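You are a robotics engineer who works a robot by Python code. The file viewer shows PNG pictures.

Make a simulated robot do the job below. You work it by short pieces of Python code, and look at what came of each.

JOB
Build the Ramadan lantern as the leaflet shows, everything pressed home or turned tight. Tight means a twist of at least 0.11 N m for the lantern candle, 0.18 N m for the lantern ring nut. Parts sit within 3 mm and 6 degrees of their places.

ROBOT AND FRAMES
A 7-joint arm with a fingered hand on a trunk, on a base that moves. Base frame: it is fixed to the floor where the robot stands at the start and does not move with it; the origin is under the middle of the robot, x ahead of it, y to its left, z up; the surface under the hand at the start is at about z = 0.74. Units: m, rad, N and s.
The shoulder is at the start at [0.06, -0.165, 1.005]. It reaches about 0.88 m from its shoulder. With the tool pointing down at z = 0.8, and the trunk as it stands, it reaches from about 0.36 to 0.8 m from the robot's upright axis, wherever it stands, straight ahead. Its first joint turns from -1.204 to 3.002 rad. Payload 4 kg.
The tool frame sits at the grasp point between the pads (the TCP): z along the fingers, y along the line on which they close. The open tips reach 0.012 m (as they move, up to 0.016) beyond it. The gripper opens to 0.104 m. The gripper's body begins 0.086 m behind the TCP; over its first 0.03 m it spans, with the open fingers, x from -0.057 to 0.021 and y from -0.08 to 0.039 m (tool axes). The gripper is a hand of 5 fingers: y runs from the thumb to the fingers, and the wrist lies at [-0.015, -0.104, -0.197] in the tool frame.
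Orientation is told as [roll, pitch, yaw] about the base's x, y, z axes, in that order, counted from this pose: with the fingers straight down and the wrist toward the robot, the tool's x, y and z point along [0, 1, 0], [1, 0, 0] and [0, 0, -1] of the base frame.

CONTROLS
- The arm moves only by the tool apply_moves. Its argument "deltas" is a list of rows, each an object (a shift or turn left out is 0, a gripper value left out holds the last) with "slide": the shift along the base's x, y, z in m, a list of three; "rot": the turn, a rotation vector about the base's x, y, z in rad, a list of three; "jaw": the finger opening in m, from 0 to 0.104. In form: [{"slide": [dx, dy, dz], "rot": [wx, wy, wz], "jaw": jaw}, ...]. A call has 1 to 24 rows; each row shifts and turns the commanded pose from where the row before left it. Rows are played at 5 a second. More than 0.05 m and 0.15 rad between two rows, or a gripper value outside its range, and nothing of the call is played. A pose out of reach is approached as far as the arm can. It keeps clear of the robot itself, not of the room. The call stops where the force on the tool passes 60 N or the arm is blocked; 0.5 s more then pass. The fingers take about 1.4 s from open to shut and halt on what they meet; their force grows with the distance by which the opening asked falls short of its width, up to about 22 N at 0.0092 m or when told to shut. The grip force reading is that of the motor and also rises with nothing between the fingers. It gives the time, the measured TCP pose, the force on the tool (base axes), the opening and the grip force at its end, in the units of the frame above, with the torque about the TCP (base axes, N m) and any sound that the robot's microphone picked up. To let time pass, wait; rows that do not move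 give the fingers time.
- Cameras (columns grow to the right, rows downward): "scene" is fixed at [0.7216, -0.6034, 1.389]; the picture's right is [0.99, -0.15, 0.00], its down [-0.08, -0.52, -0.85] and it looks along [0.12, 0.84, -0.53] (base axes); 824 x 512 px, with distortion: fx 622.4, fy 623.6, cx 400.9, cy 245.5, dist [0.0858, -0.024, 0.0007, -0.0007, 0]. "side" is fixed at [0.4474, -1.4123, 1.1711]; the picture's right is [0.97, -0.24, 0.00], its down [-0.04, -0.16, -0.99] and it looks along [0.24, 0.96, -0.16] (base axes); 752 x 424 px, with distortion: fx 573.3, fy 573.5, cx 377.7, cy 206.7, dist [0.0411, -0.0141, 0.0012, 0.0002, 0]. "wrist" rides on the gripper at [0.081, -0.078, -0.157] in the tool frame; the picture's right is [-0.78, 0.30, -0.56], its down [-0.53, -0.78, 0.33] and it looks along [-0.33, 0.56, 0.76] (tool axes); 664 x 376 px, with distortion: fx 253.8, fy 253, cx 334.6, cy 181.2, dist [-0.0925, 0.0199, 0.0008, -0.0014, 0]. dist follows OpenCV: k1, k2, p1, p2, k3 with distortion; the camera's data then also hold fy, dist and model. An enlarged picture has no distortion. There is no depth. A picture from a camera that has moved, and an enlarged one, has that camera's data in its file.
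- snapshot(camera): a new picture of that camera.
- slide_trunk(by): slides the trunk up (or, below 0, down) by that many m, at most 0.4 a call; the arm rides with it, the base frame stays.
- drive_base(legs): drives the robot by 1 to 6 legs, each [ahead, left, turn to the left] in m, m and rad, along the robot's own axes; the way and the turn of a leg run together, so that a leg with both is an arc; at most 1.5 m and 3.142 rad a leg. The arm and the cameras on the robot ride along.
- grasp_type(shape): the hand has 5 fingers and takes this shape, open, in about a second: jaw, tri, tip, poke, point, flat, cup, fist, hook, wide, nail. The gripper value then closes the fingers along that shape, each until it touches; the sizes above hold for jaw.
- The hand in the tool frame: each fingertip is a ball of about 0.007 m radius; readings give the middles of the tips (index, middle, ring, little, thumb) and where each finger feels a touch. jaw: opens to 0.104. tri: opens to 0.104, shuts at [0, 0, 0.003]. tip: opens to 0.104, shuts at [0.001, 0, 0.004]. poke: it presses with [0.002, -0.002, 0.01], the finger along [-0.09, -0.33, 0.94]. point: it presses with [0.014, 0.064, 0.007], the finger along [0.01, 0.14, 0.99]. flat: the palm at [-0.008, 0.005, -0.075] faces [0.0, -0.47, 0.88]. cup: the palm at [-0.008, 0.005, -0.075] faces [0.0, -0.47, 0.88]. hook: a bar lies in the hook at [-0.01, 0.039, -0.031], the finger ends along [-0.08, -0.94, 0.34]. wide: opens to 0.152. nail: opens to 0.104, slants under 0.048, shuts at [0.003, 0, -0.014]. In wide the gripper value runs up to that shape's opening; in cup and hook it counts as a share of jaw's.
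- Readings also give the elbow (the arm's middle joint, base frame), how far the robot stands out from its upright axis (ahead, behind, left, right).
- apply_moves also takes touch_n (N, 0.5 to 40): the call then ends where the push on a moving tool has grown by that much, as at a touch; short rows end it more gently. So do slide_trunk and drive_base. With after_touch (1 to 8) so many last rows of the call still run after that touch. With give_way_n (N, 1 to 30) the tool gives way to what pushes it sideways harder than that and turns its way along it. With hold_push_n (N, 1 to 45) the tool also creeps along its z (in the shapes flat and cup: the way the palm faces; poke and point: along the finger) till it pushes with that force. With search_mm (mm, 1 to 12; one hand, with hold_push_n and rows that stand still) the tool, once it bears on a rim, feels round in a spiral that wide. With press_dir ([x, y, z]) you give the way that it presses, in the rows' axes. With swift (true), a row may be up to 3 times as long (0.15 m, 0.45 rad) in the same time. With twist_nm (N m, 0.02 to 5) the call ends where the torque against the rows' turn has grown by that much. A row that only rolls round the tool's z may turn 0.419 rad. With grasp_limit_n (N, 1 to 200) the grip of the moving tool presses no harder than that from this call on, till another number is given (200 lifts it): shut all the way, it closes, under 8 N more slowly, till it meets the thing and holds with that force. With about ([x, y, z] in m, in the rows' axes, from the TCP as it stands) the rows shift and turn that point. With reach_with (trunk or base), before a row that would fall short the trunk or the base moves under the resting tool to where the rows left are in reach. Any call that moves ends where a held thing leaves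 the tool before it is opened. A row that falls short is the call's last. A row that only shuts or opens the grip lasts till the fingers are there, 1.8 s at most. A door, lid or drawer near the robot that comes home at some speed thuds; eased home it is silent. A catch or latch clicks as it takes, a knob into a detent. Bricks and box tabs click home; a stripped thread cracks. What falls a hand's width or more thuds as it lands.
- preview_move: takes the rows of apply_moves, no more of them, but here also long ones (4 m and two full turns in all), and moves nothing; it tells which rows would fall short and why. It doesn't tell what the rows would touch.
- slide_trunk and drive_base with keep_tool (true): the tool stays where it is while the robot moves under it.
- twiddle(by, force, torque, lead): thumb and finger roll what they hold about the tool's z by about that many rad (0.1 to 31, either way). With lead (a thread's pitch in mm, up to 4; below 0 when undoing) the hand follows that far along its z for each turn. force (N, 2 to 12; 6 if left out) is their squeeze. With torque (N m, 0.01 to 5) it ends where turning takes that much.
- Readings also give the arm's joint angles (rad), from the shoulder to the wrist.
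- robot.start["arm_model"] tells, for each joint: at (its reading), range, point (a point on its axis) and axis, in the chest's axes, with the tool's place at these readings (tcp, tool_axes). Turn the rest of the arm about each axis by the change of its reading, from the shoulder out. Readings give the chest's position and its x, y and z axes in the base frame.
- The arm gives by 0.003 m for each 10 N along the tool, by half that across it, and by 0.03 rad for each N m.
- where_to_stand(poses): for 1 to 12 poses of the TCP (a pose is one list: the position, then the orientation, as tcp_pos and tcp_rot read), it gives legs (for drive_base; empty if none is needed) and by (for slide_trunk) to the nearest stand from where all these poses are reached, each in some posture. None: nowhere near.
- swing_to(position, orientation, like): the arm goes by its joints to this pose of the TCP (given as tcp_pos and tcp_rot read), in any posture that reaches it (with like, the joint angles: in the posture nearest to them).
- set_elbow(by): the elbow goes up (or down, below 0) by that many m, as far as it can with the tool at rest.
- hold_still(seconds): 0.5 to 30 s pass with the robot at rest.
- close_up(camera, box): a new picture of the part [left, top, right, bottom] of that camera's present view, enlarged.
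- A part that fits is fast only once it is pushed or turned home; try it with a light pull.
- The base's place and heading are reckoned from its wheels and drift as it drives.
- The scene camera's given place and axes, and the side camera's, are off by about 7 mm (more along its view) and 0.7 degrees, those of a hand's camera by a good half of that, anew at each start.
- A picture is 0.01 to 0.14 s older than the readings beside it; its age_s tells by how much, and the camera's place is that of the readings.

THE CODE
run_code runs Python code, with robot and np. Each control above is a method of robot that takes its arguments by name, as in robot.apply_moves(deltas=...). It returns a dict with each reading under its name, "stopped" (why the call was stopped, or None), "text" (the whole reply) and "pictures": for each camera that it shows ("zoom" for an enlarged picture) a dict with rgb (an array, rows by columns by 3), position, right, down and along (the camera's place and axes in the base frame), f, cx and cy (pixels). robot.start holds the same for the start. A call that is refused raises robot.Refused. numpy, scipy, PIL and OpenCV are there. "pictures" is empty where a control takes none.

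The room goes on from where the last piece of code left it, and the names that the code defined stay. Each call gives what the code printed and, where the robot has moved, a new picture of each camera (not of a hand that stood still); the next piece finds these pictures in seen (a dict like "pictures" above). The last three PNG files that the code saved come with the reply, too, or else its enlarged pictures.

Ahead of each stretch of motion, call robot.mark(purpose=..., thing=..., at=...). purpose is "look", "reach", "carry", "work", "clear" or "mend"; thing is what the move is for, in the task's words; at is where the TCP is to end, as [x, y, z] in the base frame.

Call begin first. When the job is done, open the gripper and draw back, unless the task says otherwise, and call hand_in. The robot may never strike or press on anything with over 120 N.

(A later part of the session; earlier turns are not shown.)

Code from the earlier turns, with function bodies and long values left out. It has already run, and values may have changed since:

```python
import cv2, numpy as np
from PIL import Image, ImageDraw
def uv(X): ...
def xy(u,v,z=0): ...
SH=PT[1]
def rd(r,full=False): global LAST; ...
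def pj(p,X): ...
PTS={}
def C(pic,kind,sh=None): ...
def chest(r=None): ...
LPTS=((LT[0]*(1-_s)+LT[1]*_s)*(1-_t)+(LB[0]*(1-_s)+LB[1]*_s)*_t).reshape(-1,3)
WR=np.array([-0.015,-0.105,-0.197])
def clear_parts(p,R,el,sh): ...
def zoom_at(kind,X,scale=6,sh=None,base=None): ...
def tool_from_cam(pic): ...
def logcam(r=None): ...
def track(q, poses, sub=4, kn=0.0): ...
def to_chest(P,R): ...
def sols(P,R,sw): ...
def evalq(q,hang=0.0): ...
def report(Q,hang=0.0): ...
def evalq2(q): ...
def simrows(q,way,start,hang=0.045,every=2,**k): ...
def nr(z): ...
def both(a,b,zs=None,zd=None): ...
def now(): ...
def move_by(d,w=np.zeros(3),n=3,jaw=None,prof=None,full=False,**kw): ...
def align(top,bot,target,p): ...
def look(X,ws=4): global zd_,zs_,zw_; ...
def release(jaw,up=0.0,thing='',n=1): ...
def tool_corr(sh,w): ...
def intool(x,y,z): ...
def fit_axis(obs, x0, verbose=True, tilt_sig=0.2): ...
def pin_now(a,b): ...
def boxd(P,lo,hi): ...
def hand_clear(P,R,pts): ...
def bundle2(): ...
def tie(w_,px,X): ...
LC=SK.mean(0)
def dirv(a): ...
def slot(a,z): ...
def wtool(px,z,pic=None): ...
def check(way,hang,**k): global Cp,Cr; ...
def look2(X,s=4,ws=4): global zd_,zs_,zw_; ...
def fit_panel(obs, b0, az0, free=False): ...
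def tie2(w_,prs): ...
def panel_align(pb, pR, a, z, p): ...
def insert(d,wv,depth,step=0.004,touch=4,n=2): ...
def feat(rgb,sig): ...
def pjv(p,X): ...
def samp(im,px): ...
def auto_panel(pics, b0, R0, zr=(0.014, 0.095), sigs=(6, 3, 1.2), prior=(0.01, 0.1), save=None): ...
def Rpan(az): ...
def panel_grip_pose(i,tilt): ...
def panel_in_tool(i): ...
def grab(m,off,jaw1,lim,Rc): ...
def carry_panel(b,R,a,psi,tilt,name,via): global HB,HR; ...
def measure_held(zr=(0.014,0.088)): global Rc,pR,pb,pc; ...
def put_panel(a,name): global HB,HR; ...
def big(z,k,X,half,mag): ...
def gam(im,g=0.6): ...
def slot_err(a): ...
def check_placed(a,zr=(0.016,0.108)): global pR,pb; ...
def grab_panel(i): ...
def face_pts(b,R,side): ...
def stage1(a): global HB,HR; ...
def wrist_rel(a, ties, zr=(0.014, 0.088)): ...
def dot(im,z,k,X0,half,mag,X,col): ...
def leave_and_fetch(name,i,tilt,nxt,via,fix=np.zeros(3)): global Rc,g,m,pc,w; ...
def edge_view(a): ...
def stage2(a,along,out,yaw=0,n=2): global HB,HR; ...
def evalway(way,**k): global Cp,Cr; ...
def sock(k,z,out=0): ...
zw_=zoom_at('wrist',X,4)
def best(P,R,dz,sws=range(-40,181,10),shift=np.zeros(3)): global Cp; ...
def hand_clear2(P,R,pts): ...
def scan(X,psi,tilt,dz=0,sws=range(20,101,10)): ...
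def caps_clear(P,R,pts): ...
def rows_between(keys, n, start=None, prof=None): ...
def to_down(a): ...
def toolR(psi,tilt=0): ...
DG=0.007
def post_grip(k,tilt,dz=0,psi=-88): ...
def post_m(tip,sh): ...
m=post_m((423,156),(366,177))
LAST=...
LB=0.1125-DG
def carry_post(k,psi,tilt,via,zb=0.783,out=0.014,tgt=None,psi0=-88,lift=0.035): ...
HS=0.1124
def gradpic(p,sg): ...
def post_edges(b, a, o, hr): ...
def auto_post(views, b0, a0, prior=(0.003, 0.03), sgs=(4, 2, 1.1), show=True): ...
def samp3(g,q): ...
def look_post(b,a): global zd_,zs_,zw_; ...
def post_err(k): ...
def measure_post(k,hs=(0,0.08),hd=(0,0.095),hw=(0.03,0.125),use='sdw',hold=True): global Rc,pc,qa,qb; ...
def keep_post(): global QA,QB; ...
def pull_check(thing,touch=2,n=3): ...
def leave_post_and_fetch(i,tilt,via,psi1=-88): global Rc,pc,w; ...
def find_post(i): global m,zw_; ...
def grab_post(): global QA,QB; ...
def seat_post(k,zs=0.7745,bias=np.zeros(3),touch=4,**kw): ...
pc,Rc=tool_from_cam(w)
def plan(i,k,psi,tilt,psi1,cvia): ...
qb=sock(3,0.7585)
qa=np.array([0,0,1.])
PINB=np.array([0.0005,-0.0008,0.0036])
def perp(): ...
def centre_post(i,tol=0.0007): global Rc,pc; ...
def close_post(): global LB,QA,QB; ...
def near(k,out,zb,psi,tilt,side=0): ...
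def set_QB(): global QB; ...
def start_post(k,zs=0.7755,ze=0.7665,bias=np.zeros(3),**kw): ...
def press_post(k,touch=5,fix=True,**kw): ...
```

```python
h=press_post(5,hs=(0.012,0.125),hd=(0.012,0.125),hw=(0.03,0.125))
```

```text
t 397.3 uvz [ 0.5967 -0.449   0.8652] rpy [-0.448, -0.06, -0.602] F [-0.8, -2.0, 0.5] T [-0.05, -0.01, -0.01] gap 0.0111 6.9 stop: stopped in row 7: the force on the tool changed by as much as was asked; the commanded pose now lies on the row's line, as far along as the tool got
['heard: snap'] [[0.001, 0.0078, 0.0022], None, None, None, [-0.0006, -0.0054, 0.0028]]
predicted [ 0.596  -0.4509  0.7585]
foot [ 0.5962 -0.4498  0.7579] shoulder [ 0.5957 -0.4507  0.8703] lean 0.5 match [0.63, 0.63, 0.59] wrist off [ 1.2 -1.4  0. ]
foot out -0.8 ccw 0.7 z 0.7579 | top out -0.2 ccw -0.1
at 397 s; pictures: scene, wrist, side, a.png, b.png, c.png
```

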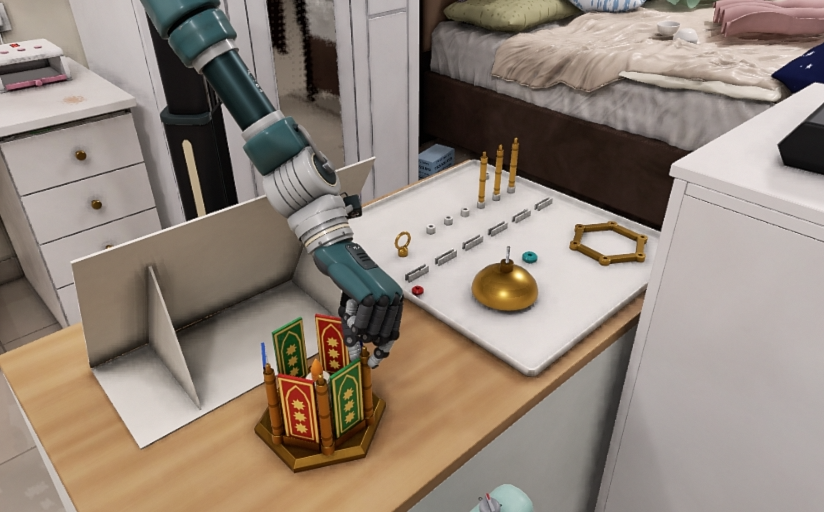

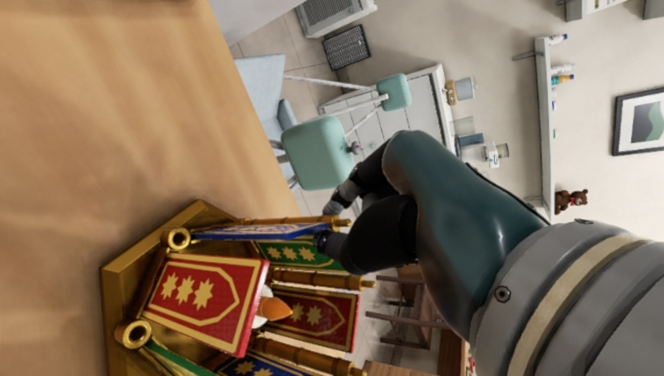

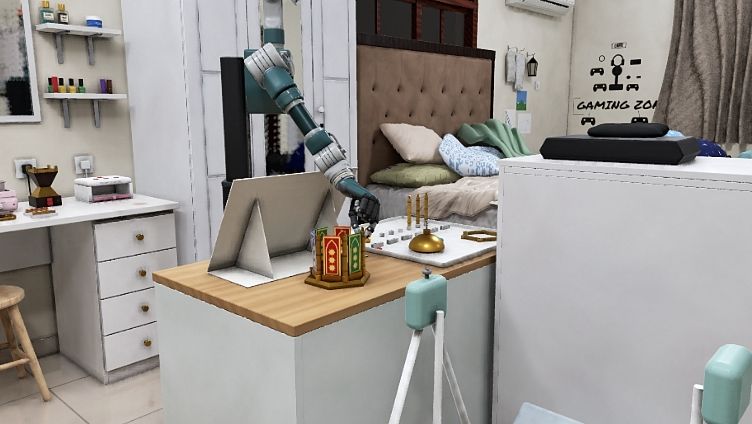

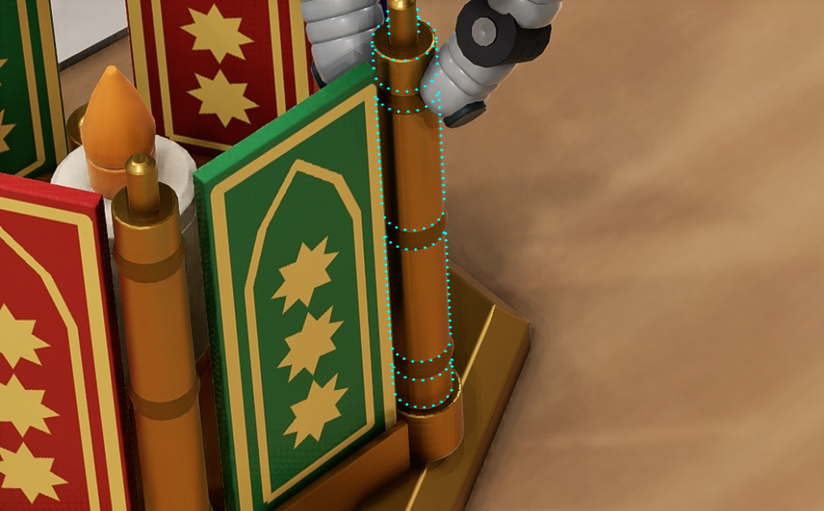

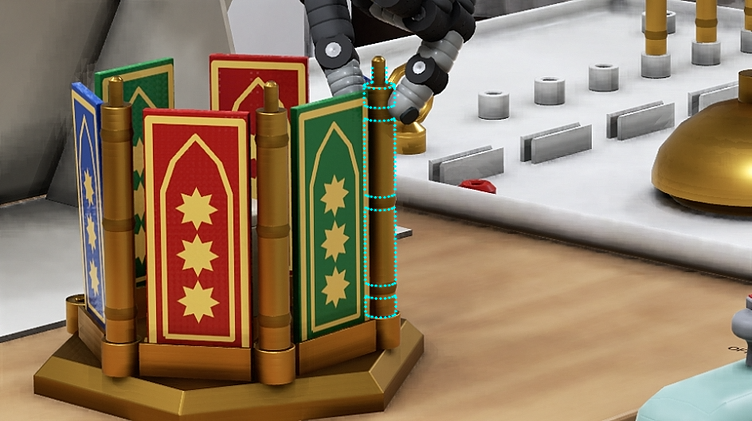

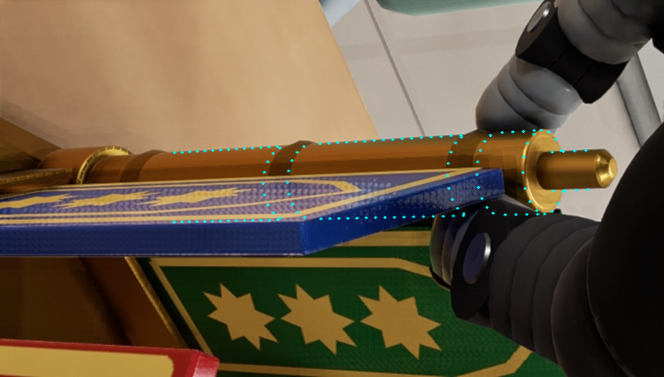

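```python
r=pull_check('post',2,4)
qb=sock(5,0.7585);qa=np.array([0,0,1.]);measure_post(5,hs=(0.012,0.125),hd=(0.012,0.125),hw=(0.09,0.125),hold=False)
Cp0,Cr=chest();Cp=Cp0
for ROLL in(-3,0):
  for k,psi,tilt in[(1,-135,25),(1,-135,30),(1,-138,25),(1,-138,30),(1,-135,35),(2,-230,0),(2,-230,-6),(2,-226,0)]:
    R=toolR(psi,tilt);P=sock(k,0.8635)-R@PINB;o=[x for x in best(P,R,0,(50,70,90)) if x[3]>0.05 and x[4][5]<0];e=evalq(o[0][4]) if o else None
    print(ROLL,k,psi,tilt,'d %.3f'%np.linalg.norm(P+R@WR-Cp-Cr@SH),'hand %.3f'%hand_clear(P,R,LPTS),{a:round(b,3) for a,b in clear_parts(e[0],e[1],e[2],Cp+Cr@SH).items() if b<0.06} if o else None,[(x[2],round(x[3],2)) for x in o])
ROLL=-3.0
```

```text
t 398.2 uvz [ 0.597  -0.4487  0.8654] rpy [-0.448, -0.06, -0.602] F [-2.0, -2.8, -1.3] T [-0.02, 0.02, -0.02] gap 0.0109 6.6 stop: stopped in row 2: the force on the tool changed by as much as was asked; the commanded pose now lies on the row's line, as far along as the tool got
[]
predicted [ 0.596  -0.4509  0.7585]
foot [ 0.5964 -0.4496  0.7578] shoulder [ 0.5957 -0.4507  0.8702] lean 0.7 match [0.63, 0.63, 0.59] wrist off [ 1.2 -1.2 -0. ]
foot out -0.8 ccw 1.0 z 0.7578 | top out -0.3 ccw -0.1
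-3 1 -135 25 d 0.519 hand 0.032 {'fore': np.float64(0.034), 'wrist': np.float64(0.013), 'hand': np.float64(0.028)} [(50, np.float64(0.52)), (70, np.float64(0.61)), (90, np.float64(0.48))]
-3 1 -135 30 d 0.530 hand 0.039 {'fore': np.float64(0.038), 'wrist': np.float64(0.018), 'hand': np.float64(0.034)} [(50, np.float64(0.55)), (70, np.float64(0.55)), (90, np.float64(0.42))]
-3 1 -138 25 d 0.525 hand 0.035 {'fore': np.float64(0.039), 'wrist': np.float64(0.018), 'hand': np.float64(0.033)} [(50, np.float64(0.51)), (70, np.float64(0.58)), (90, np.float64(0.45))]
-3 1 -138 30 d 0.536 hand 0.042 {'fore': np.float64(0.044), 'wrist': np.float64(0.024), 'hand': np.float64(0.041)} [(50, np.float64(0.55)), (70, np.float64(0.53)), (90, np.float64(0.4))]
-3 1 -135 35 d 0.542 hand 0.046 {'fore': np.float64(0.042), 'wrist': np.float64(0.023), 'hand': np.float64(0.041)} [(50, np.float64(0.58)), (70, np.float64(0.49)), (90, np.float64(0.37))]
-3 2 -230 0 d 0.635 hand 0.038 {} [(50, np.float64(0.42)), (70, np.float64(0.36)), (90, np.float64(0.24))]
-3 2 -230 -6 d 0.620 hand 0.031 {} [(50, np.float64(0.25)), (70, np.float64(0.27)), (90, np.float64(0.25))]
-3 2 -226 0 d 0.628 hand 0.037 {} [(50, np.float64(0.43)), (70, np.float64(0.37)), (90, np.float64(0.25))]
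0 1 -135 25 d 0.525 hand 0.036 {'fore': np.float64(0.044), 'wrist': np.float64(0.023), 'hand': np.float64(0.037)} [(50, np.float64(0.45)), (70, np.float64(0.62)), (90, np.float64(0.49))]
0 1 -135 30 d 0.537 hand 0.043 {'fore': np.float64(0.049), 'wrist': np.float64(0.028), 'hand': np.float64(0.044)} [(50, np.float64(0.52)), (70, np.float64(0.56)), (90, np.float64(0.43))]
0 1 -138 25 d 0.531 hand 0.039 {'fore': np.float64(0.049), 'wrist': np.float64(0.029), 'hand': np.float64(0.042)} [(50, np.float64(0.46)), (70, np.float64(0.6)), (90, np.float64(0.46))]
0 1 -138 30 d 0.543 hand 0.046 {'fore': np.float64(0.054), 'wrist': np.float64(0.035), 'hand': np.float64(0.05)} [(50, np.float64(0.53)), (70, np.float64(0.54)), (90, np.float64(0.41))]
0 1 -135 35 d 0.549 hand 0.050 {'fore': np.float64(0.052), 'wrist': np.float64(0.034), 'hand': np.float64(0.051)} [(50, np.float64(0.57)), (70, np.float64(0.5)), (90, np.float64(0.37))]
0 2 -230 0 d 0.628 hand 0.033 {} [(50, np.float64(0.4)), (70, np.float64(0.39)), (90, np.float64(0.27))]
0 2 -230 -6 d 0.613 hand 0.027 {} [(50, np.float64(0.23)), (70, np.float64(0.25)), (90, np.float64(0.28))]
0 2 -226 0 d 0.622 hand 0.033 {} [(50, np.float64(0.42)), (70, np.float64(0.41)), (90, np.float64(0.28))]
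at 398 s; pictures: scene, wrist, side, a.png, b.png, c.png
```

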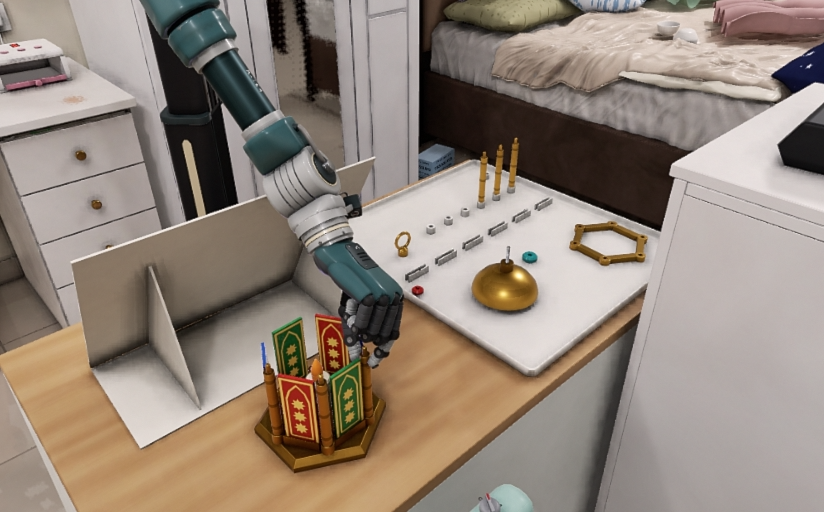

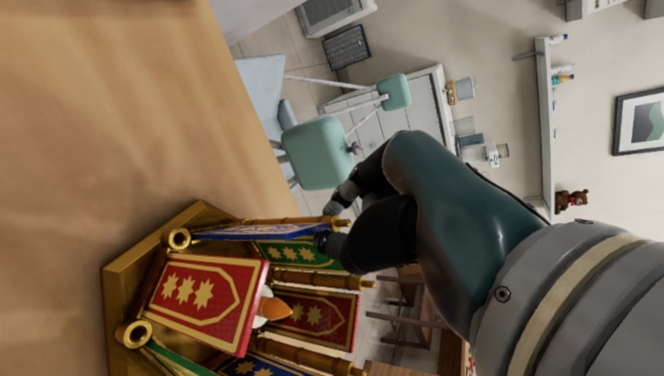

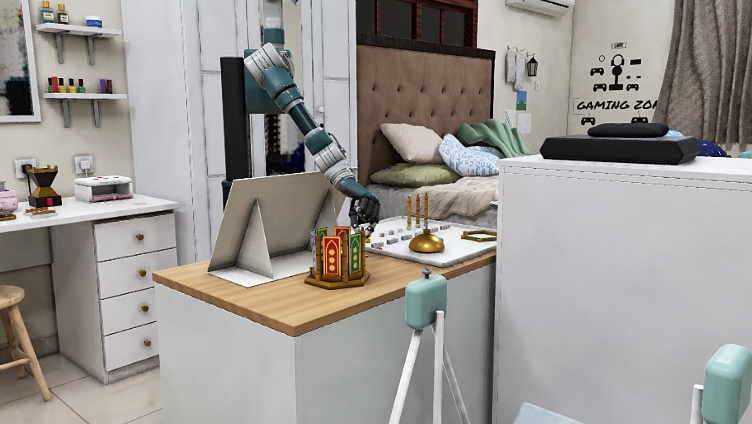

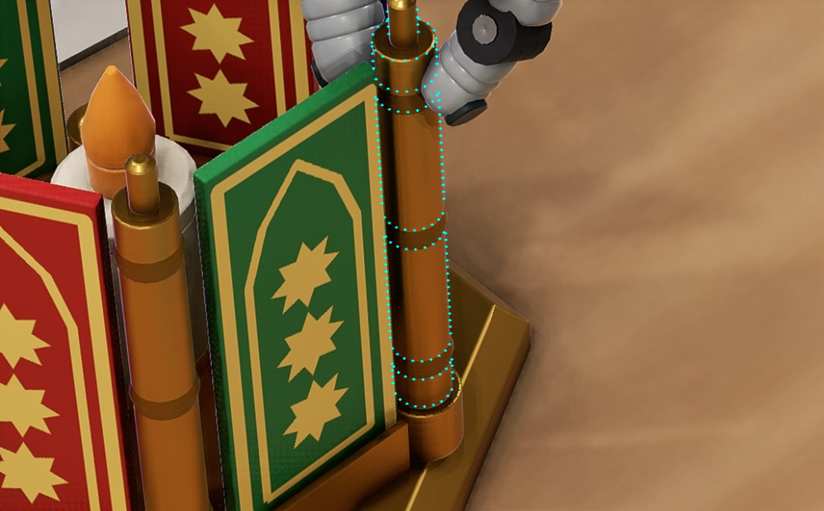

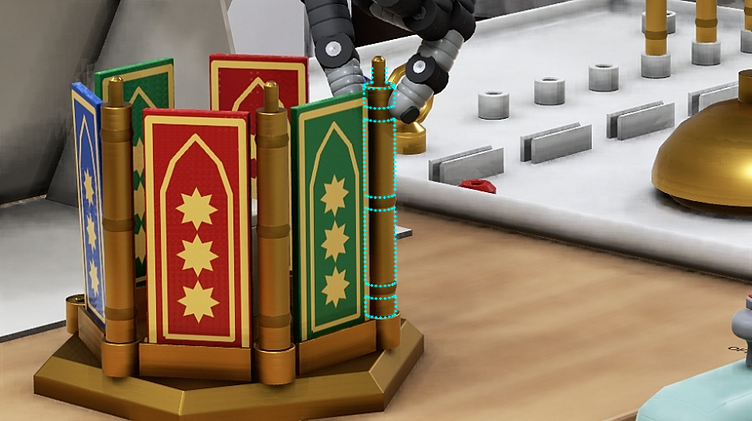

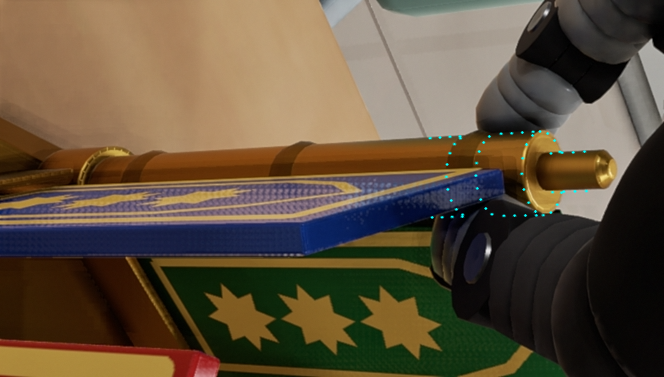

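```python
ROLL=-2.0
via=[(xy(0.72,-0.46,0.93),-76,26),(xy(0.89,-0.385,0.94),-80,28),(xy(1.10,-0.225,0.925),-75,30)]
leave_post_and_fetch(4,30,via,psi1=-74)
for a in(30,90,150,210,270): print(a);check_placed(a)
z4=zoom_at('scene',np.r_[LC[:2],0.82],4);Image.fromarray(z4['rgb']).save('b.png')
if centre_post(4): close_post();set_QB()
```

```text
t 399.7 uvz [ 0.5979 -0.4487  0.8658] rpy [-0.448, -0.06, -0.602] F [-0.2, 0.1, 0.5] T [0.0, 0.01, 0.0] gap 0.0252 0.0 stop: None
rows 18 min clear 0.038 at row 0 min margin 0.11 err 0.0000 max dq 0.26 end sw 100 [ 1.    0.4  -1.6   1.46  0.41 -1.8   1.5 ]
t 403.8 uvz [ 1.1625 -0.1653  0.8548] rpy [-0.532, -0.029, -0.68] F [-0.2, -0.7, 0.7] T [-0.01, -0.01, 0.02] gap 0.0278 0.1 stop: None
   psi -73.2 sw 101 q [ 0.988  0.403 -1.599  1.471  0.398 -1.822  1.503] elbow [ 0.9241 -0.1263  1.1328] chest z 1.3103 leaflet el 0.156
   miss mm [ 2.   1.9 -2.6]
foot [ 1.1589 -0.1681  0.7465] shoulder [ 1.159  -0.1678  0.8589] lean 0.2 match [0.72] wrist off [-0. -0. -0.]
m [-0.0027  0.0019  0.006 ] by pose [-0.0031  0.0016  0.0044]
30
bottom [ 0.6115 -0.364   0.7574] top [ 0.6114 -0.3645  0.8694] az -59.7 match [0.96, 0.25] wrist off [0. 0. 0.]
bottom along -1.1 out -0.0 z 0.7574 yaw -0.0 | top along -0.7 out -0.3
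90
bottom [ 0.5608 -0.3369  0.7581] top [ 0.5605 -0.3375  0.8701] az 0.5 match [0.88, 0.28] wrist off [0. 0. 0.]
bottom along -1.5 out -0.4 z 0.7581 yaw 0.2 | top along -1.8 out -1.0
150
bottom [ 0.512  -0.3664  0.7575] top [ 0.5087 -0.364   0.8694] az 60.2 match [0.89] wrist off [0. 0. 0.]
bottom along -1.2 out 0.3 z 0.7575 yaw -0.1 | top along -0.8 out 4.3
210
bottom [ 0.5134 -0.4236  0.7572] top [ 0.5132 -0.4238  0.8692] az 120.3 match [1.0, 0.99] wrist off [0. 0. 0.]
bottom along -0.8 out 0.3 z 0.7572 yaw 0.0 | top along -1.0 out 0.6
270
bottom [ 0.5642 -0.4506  0.7571] top [ 0.5641 -0.4509  0.8691] az -178.8 match [0.99, 0.99] wrist off [0. 0. 0.]
bottom along -1.4 out -0.4 z 0.7571 yaw 0.9 | top along -1.2 out -0.1
off mm: side -4.0 across 2.7 down 0.4
t 404.4 uvz [ 1.1595 -0.1682  0.8559] rpy [-0.53, -0.029, -0.68] F [0.3, 0.2, -0.3] T [0.0, -0.03, 0.01] gap 0.0233 0.0 stop: None
foot [ 1.1583 -0.1685  0.7464] shoulder [ 1.1584 -0.1683  0.8588] lean 0.1 match [0.71] wrist off [-0. -0. -0.]
m [ 0.0023 -0.0018  0.0022] by pose [ 0.0025 -0.0024  0.0002]
off mm: side 2.3 across -1.0 down -0.2
t 404.9 uvz [ 1.1592 -0.1705  0.856 ] rpy [-0.532, -0.029, -0.68] F [-1.1, -0.6, -0.9] T [0.01, 0.01, 0.02] gap 0.0231 0.1 stop: None
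foot [ 1.1595 -0.1677  0.7458] shoulder [ 1.1596 -0.1675  0.8582] lean 0.1 match [0.72] wrist off [-0. -0. -0.]
m [ 0.0016 -0.0021  0.0034] by pose [ 0.0003 -0.0023  0.0015]
off mm: side 1.0 across -1.3 down 0.4
at 405 s; pictures: scene, wrist, side, b.png, a.png
```

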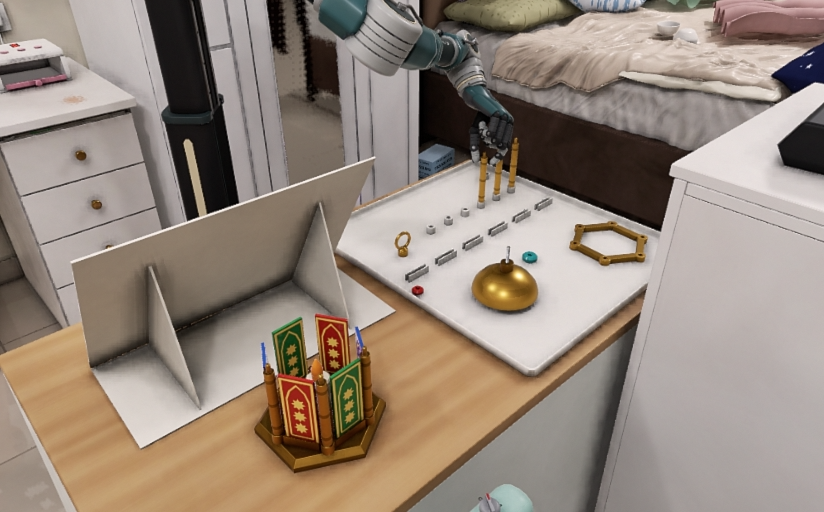

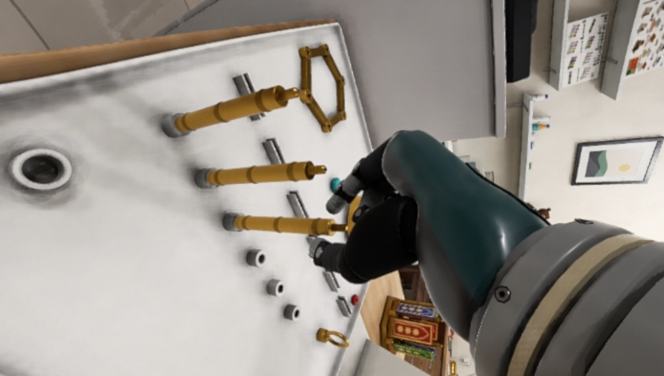

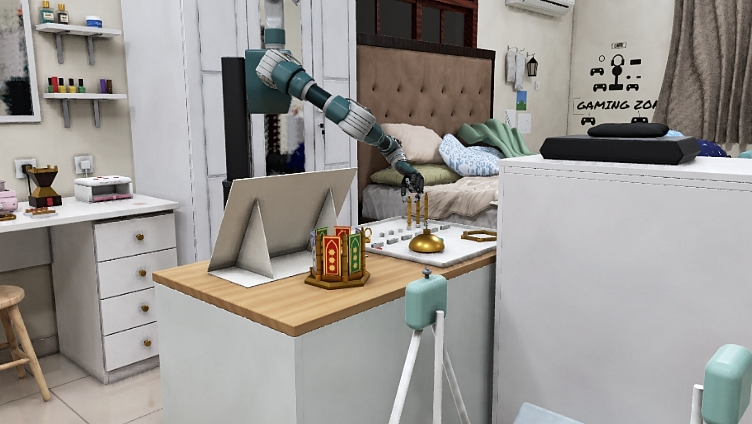

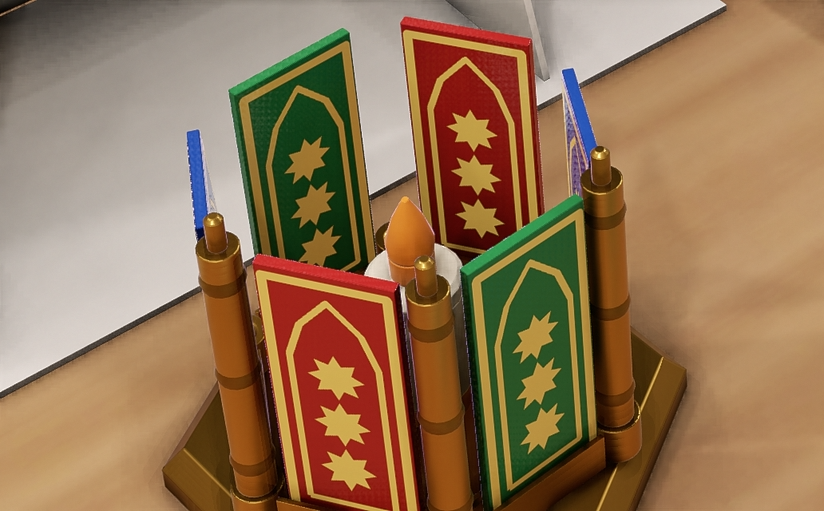

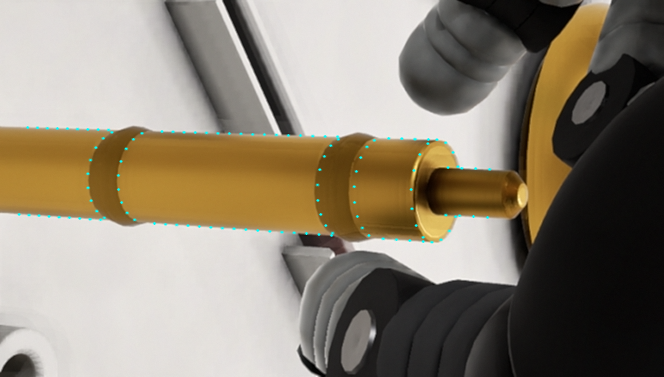

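```python
ex,ey,ez,x,a=perp()
rd(robot.apply_moves(deltas=[{'slide':(Rc@(x*0.0009+np.array([0,-0.0008,0]))).tolist(),'jaw':0.019}]));pc,Rc=tool_from_cam(logcam());find_post(4);print(perp()[:3])
if abs(perp()[0])<0.0011:
    close_post();set_QB()
    carry_post(1,-136,30,lambda t:[(xy(1.04,-0.265,0.925),-82),(xy(0.88,-0.345,0.96),-112),(xy(0.72,-0.35,0.96),-134),(xy(0.628,-0.33,0.925),-136),(near(1,0.014,0.795,-136,30,-0.002),-136)],tgt=near(1,0.006,0.783,-136,30),psi0=-74)
    measure_post(1,hs=(0.03,0.125),hd=(0.09,0.125),hw=(0.0,0.125))
```

```text
t 405.5 uvz [ 1.1605 -0.1678  0.8561] rpy [-0.532, -0.029, -0.68] F [0.1, 0.1, 0.1] T [0.01, -0.01, -0.01] gap 0.0193 0.1 stop: None
foot [ 1.1593 -0.1682  0.7462] shoulder [ 1.1594 -0.1682  0.8586] lean 0.1 match [0.71] wrist off [-0. -0. -0.]
m [ 0.0011 -0.0013  0.0048] by pose [ 0.0003 -0.002   0.003 ]
(np.float64(-8.567171604794637e-05), np.float64(-0.0004552017249362159), np.float64(0.0013186707908885854))
t 406.5 uvz [ 1.1605 -0.1679  0.8561] rpy [-0.53, -0.029, -0.68] F [0.0, -0.2, 0.1] T [-0.02, -0.04, 0.01] gap 0.0073 7.5 stop: None
[0.0008, 0.0108, 0.0046] [0.0, -0.0127, 0.0035] [[0.0018, 0.0058, 0.0044], None, None, None, [0.0003, -0.0063, 0.0029]]
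LB 0.10671867079088858
rows 21 min clear 0.019 at row 19 min margin 0.11 err 0.0000 max dq 0.10 end sw 56 [ 0.76  1.52 -1.5   1.46  0.9  -1.37  1.68]
Traceback (most recent call last):
  File "code179", line 5, in <module>
    carry_post(1,-136,30,lambda t:[(xy(1.04,-0.265,0.925),-82),(xy(0.88,-0.345,0.96),-112),(xy(0.72,-0.35,0.96),-134),(xy(0.628,-0.33,0.925),-136),(near(1,0.014,0.795,-136,30,-0.002),-136)],tgt=near(1,0.006,0.783,-136,30),psi0=-74)
    ~~~~~~~~~~^^^^^^^^^^^^^^^^^^^^^^^^^^^^^^^^^^^^^^^^^^^^^^^^^^^^^^^^^^^^^^^^^^^^^^^^^^^^^^^^^^^^^^^^^^^^^^^^^^^^^^^^^^^^^^^^^^^^^^^^^^^^^^^^^^^^^^^^^^^^^^^^^^^^^^^^^^^^^^^^^^^^^^^^^^^^^^^^^^^^^^^^^^^^^^^^^^^^^^^^^^^^^^^^^^^^^^^^^
  File "code159", line 6, in carry_post
    c,Q=check(way,0.12,vmax=0.036,wmax=0.12);assert c>0.02 and min(margin(q) for q in Q)>0.08
                                                    ^^^^^^^^^^^^^^^^^^^^^^^^^^^^^^^^^^^^^^^^^
AssertionError
at 406 s; pictures: scene, wrist, side, a.png
```

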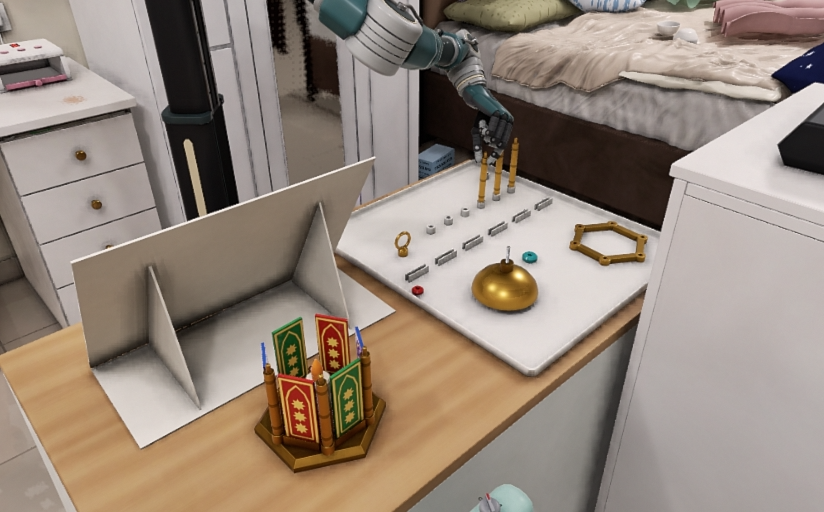

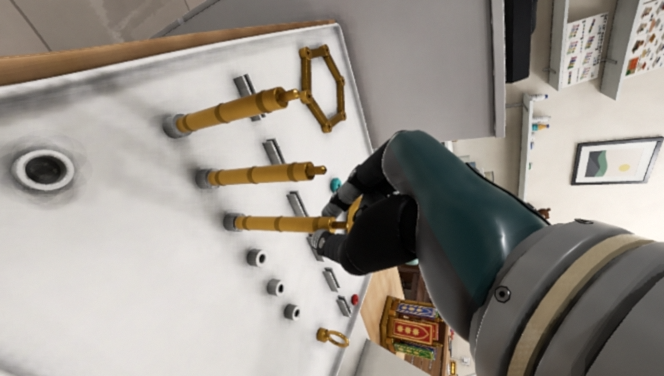

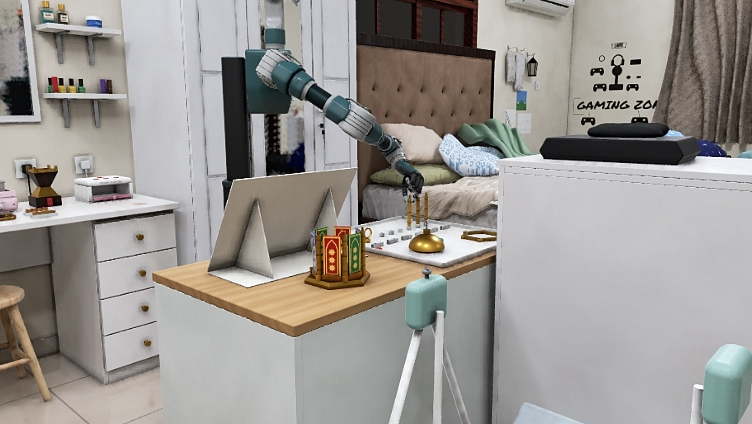

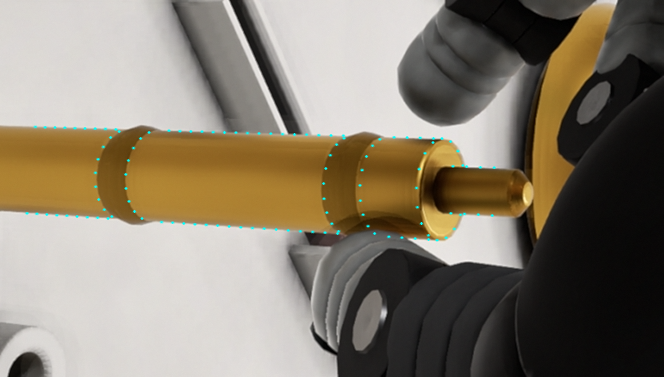

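```python
carry_post(1,-138,30,lambda t:[(xy(1.04,-0.265,0.925),-82),(xy(0.88,-0.345,0.96),-114),(xy(0.72,-0.35,0.96),-140),(xy(0.628,-0.33,0.925),-144),(near(1,0.013,0.795,-142,30,-0.002),-142)],tgt=near(1,0.006,0.783,-138,30),psi0=-74)
measure_post(1,hs=(0.03,0.125),hd=(0.09,0.125),hw=(0.0,0.125))
```

```text
rows 21 min clear 0.026 at row 19 min margin 0.11 err 0.0000 max dq 0.10 end sw 57 [ 0.74  1.51 -1.47  1.44  0.92 -1.39  1.69]
t 411.1 uvz [ 0.598  -0.3339  0.894 ] rpy [-0.527, -0.037, -1.791] F [-0.1, -0.2, -0.4] T [0.01, 0.02, 0.02] gap 0.0059 8.0 stop: None
   psi -136.8 sw 57 q [ 0.705  1.518 -1.428  1.456  0.909 -1.415  1.689] elbow [ 0.5964 -0.1197  1.2824] chest z 1.3086 leaflet wrist 0.038
   miss mm [-0.1 -2.3  0.9]
[[0.0008, 0.0068, 0.0035], None, None, None, [0.0017, -0.0058, 0.004]]
predicted [ 0.5969 -0.3345  0.7848]
foot [ 0.5985 -0.3332  0.7848] shoulder [ 0.5969 -0.3342  0.8972] lean 1.0 match [0.57, 0.63, 0.64] wrist off [-0.8 -0.2 -0.5]
foot out 4.6 ccw -1.2 z 0.7848 | top out 2.9 ccw -0.3
at 411 s; pictures: scene, wrist, side, a.png, b.png, c.png
```

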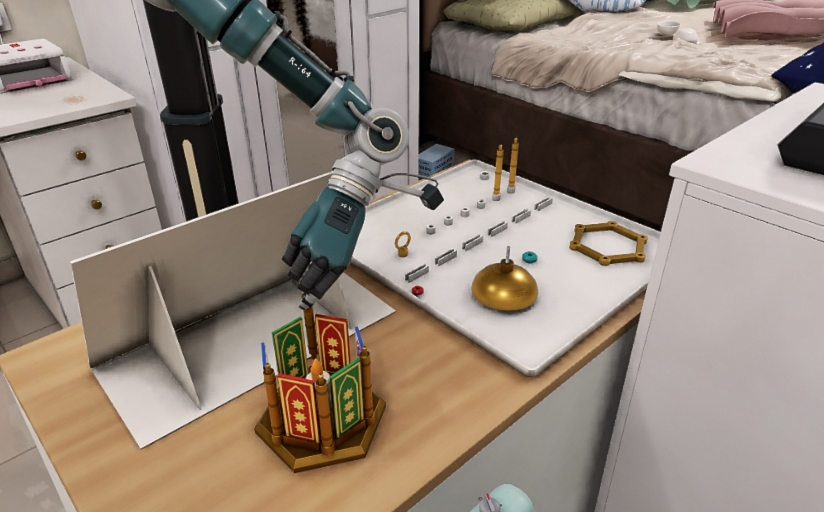

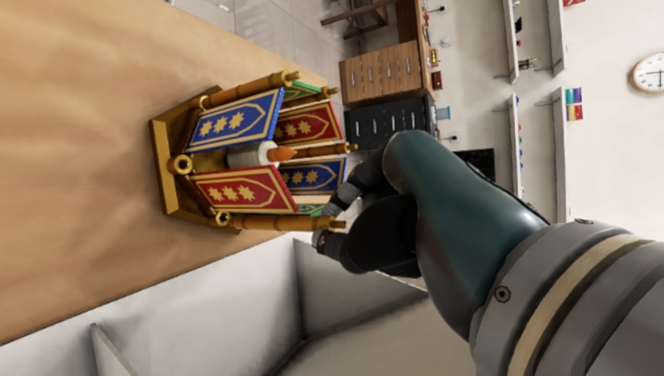

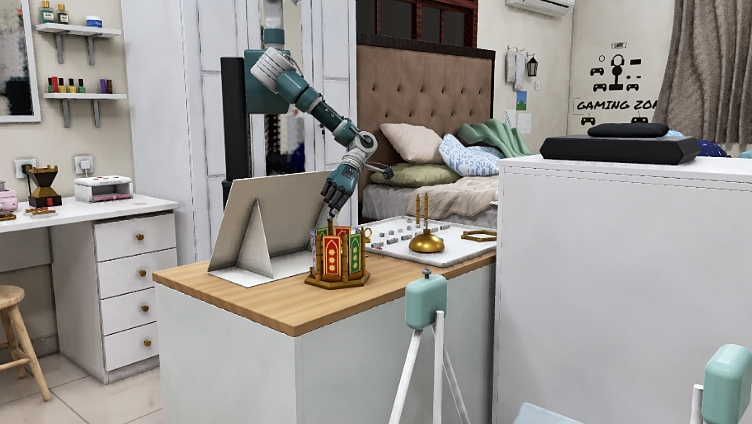

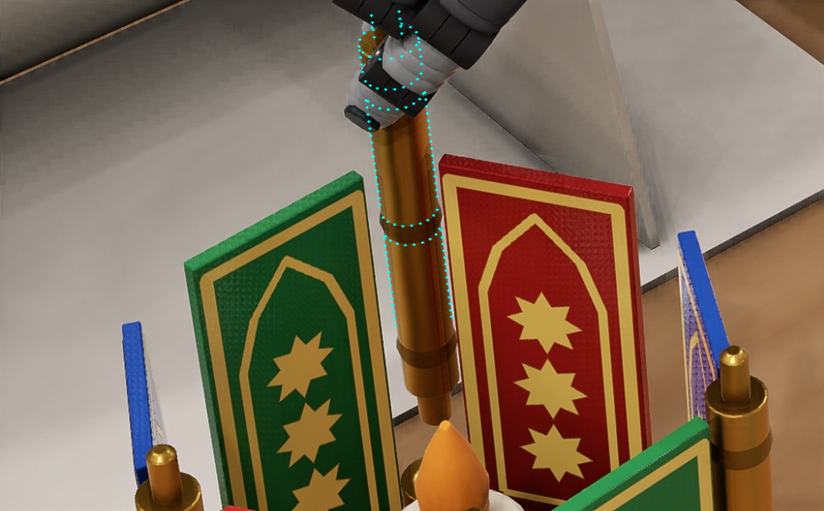

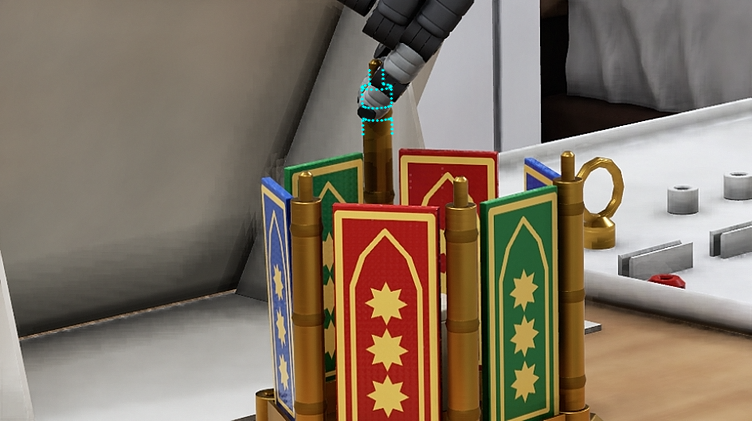

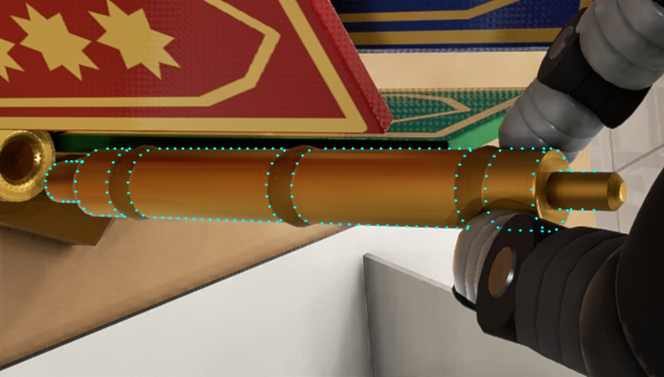

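```python
print(pj(C(zw_,'wrist'),PTS['K1']))
keep_post();measure_post(1,hs=(0.0,0.085),hd=(0.06,0.095),hw=(0.0,0.125))
start_post(1,hs=(0.03,0.085),hd=(0.07,0.095),hw=(0.012,0.125))
```

```text
[ 22.0271 160.5462]
predicted [ 0.5985 -0.3332  0.7848]
foot [ 0.5989 -0.3329  0.7857] shoulder [ 0.597  -0.3339  0.8981] lean 1.1 match [0.7, 0.77, 0.64] wrist off [-0.7 -0.6 -0.7]
foot out 5.0 ccw -1.4 z 0.7857 | top out 3.2 ccw -0.2
[-0.0018 -0.0028 -0.0102] [-0.9573  0.5321  0.    ]
t 412.6 uvz [ 0.5953 -0.3366  0.8755] rpy [-0.526, -0.05, -1.793] F [0.2, 0.2, -0.3] T [-0.01, 0.01, -0.01] gap 0.0059 6.5 stop: None
[] [[0.0014, 0.0072, 0.0035], None, None, None, [0.0014, -0.0059, 0.0037]]
predicted [ 0.595  -0.3365  0.7646]
foot [ 0.5944 -0.3361  0.7651] shoulder [ 0.5937 -0.3361  0.8775] lean 0.4 match [0.77, 0.66, 0.62] wrist off [-0.1 -0.9 -1.2]
foot out 0.0 ccw 0.9 z 0.7651 | top out -0.3 ccw 1.6
at 413 s; pictures: scene, wrist, side, a.png, b.png, c.png
```

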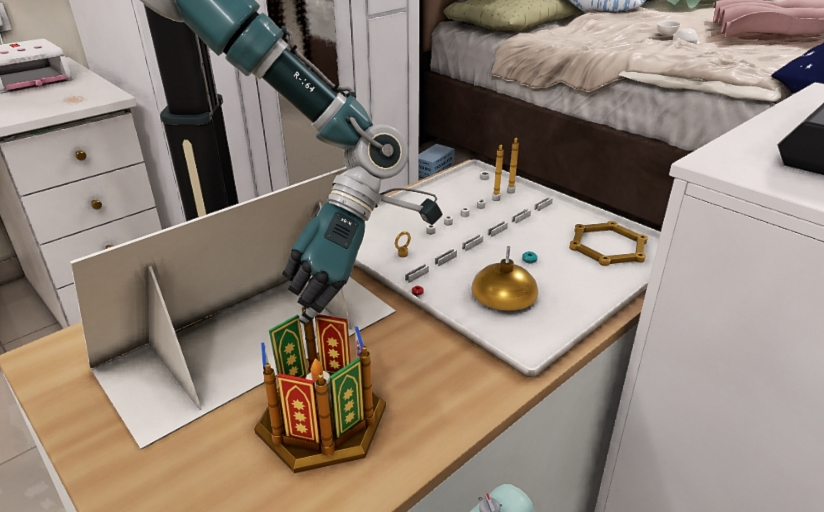

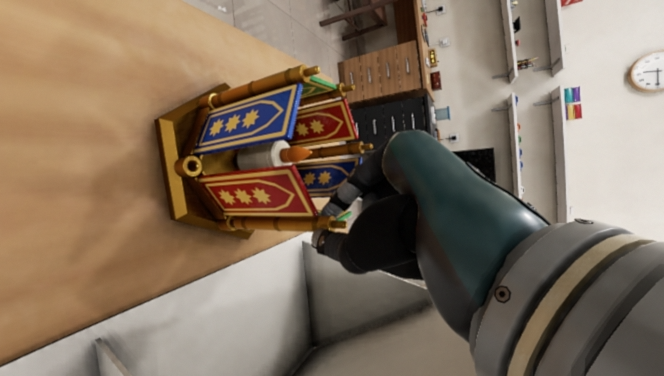

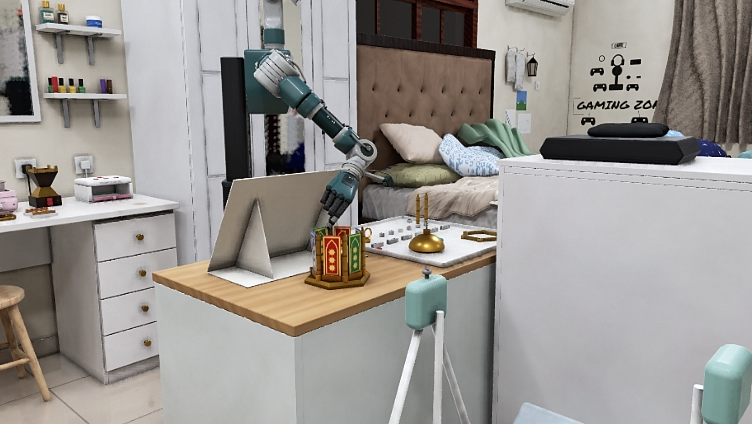

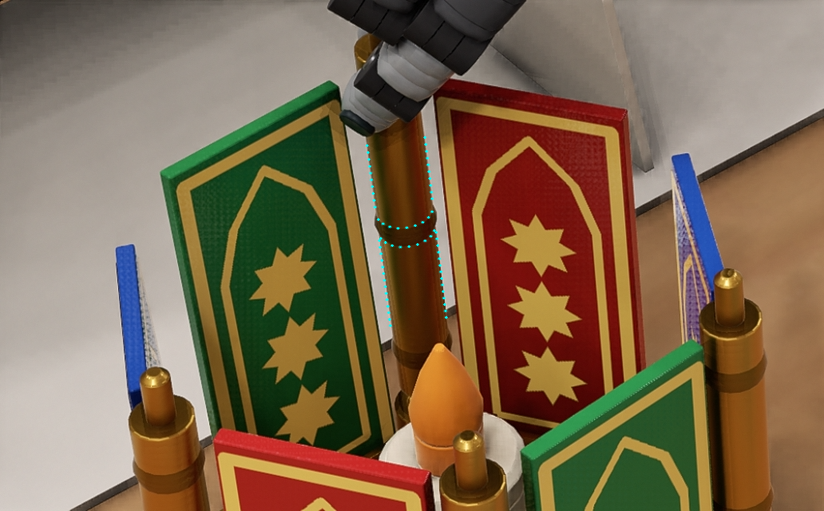

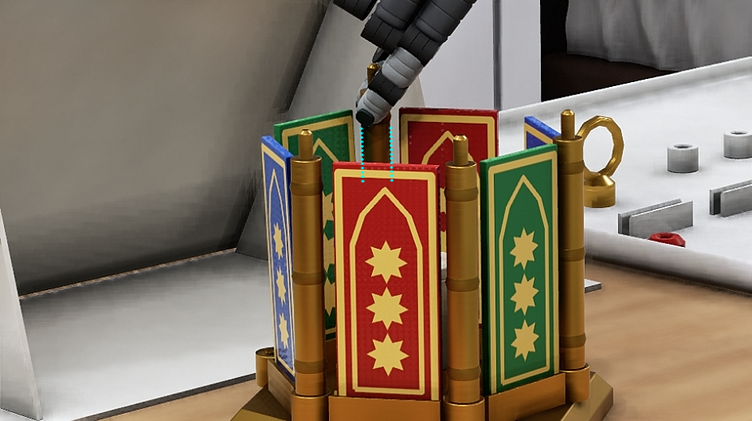

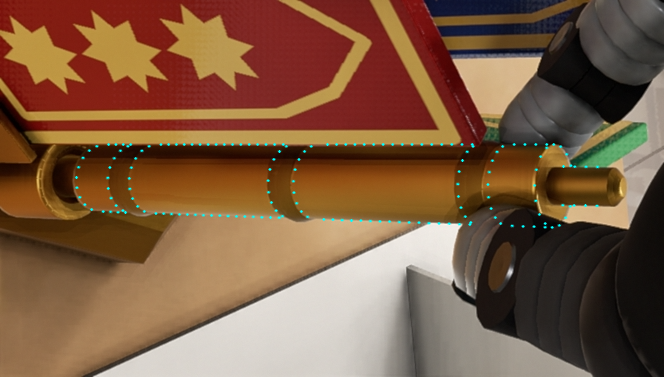

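```python
h=press_post(1,hs=(0.03,0.085),hd=(0.08,0.095),hw=(0.012,0.125))
if h:
    pull_check('post',2,4);qb=sock(1,0.7585);qa=np.array([0,0,1.]);measure_post(1,hs=(0.03,0.085),hd=(0.08,0.095),hw=(0.012,0.125),hold=False)
```

```text
t 414.7 uvz [ 0.5978 -0.3362  0.8674] rpy [-0.526, -0.05, -1.793] F [-2.2, 0.0, 1.3] T [0.0, -0.01, 0.0] gap 0.0057 7.1 stop: stopped in row 7: the force on the tool changed by as much as was asked; the commanded pose now lies on the row's line, as far along as the tool got
['heard: snap'] [[0.0015, 0.0069, 0.004], None, None, None, [0.001, -0.0063, 0.0031]]
predicted [ 0.5952 -0.3366  0.7585]
foot [ 0.5946 -0.3364  0.7589] shoulder [ 0.5949 -0.3368  0.8713] lean 0.2 match [0.74, 0.72, 0.6] wrist off [-0.2 -1.2 -1.3]
foot out -0.2 ccw 0.7 z 0.7589 | top out -0.3 ccw 0.2
t 415.7 uvz [ 0.5976 -0.3359  0.8679] rpy [-0.526, -0.05, -1.793] F [-0.7, -0.1, 0.0] T [0.02, -0.02, 0.02] gap 0.0056 7.1 stop: stopped in row 3: the force on the tool changed by as much as was asked; the commanded pose now lies on the row's line, as far along as the tool got
[]
predicted [ 0.5952 -0.3366  0.7585]
foot [ 0.5945 -0.3362  0.7587] shoulder [ 0.5952 -0.3364  0.8711] lean 0.4 match [0.74, 0.7, 0.6] wrist off [-0.3 -0.1 -0.5]
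foot out -0.0 ccw 0.8 z 0.7587 | top out 0.1 ccw 0.1
at 416 s; pictures: scene, wrist, side, a.png, b.png, c.png
```

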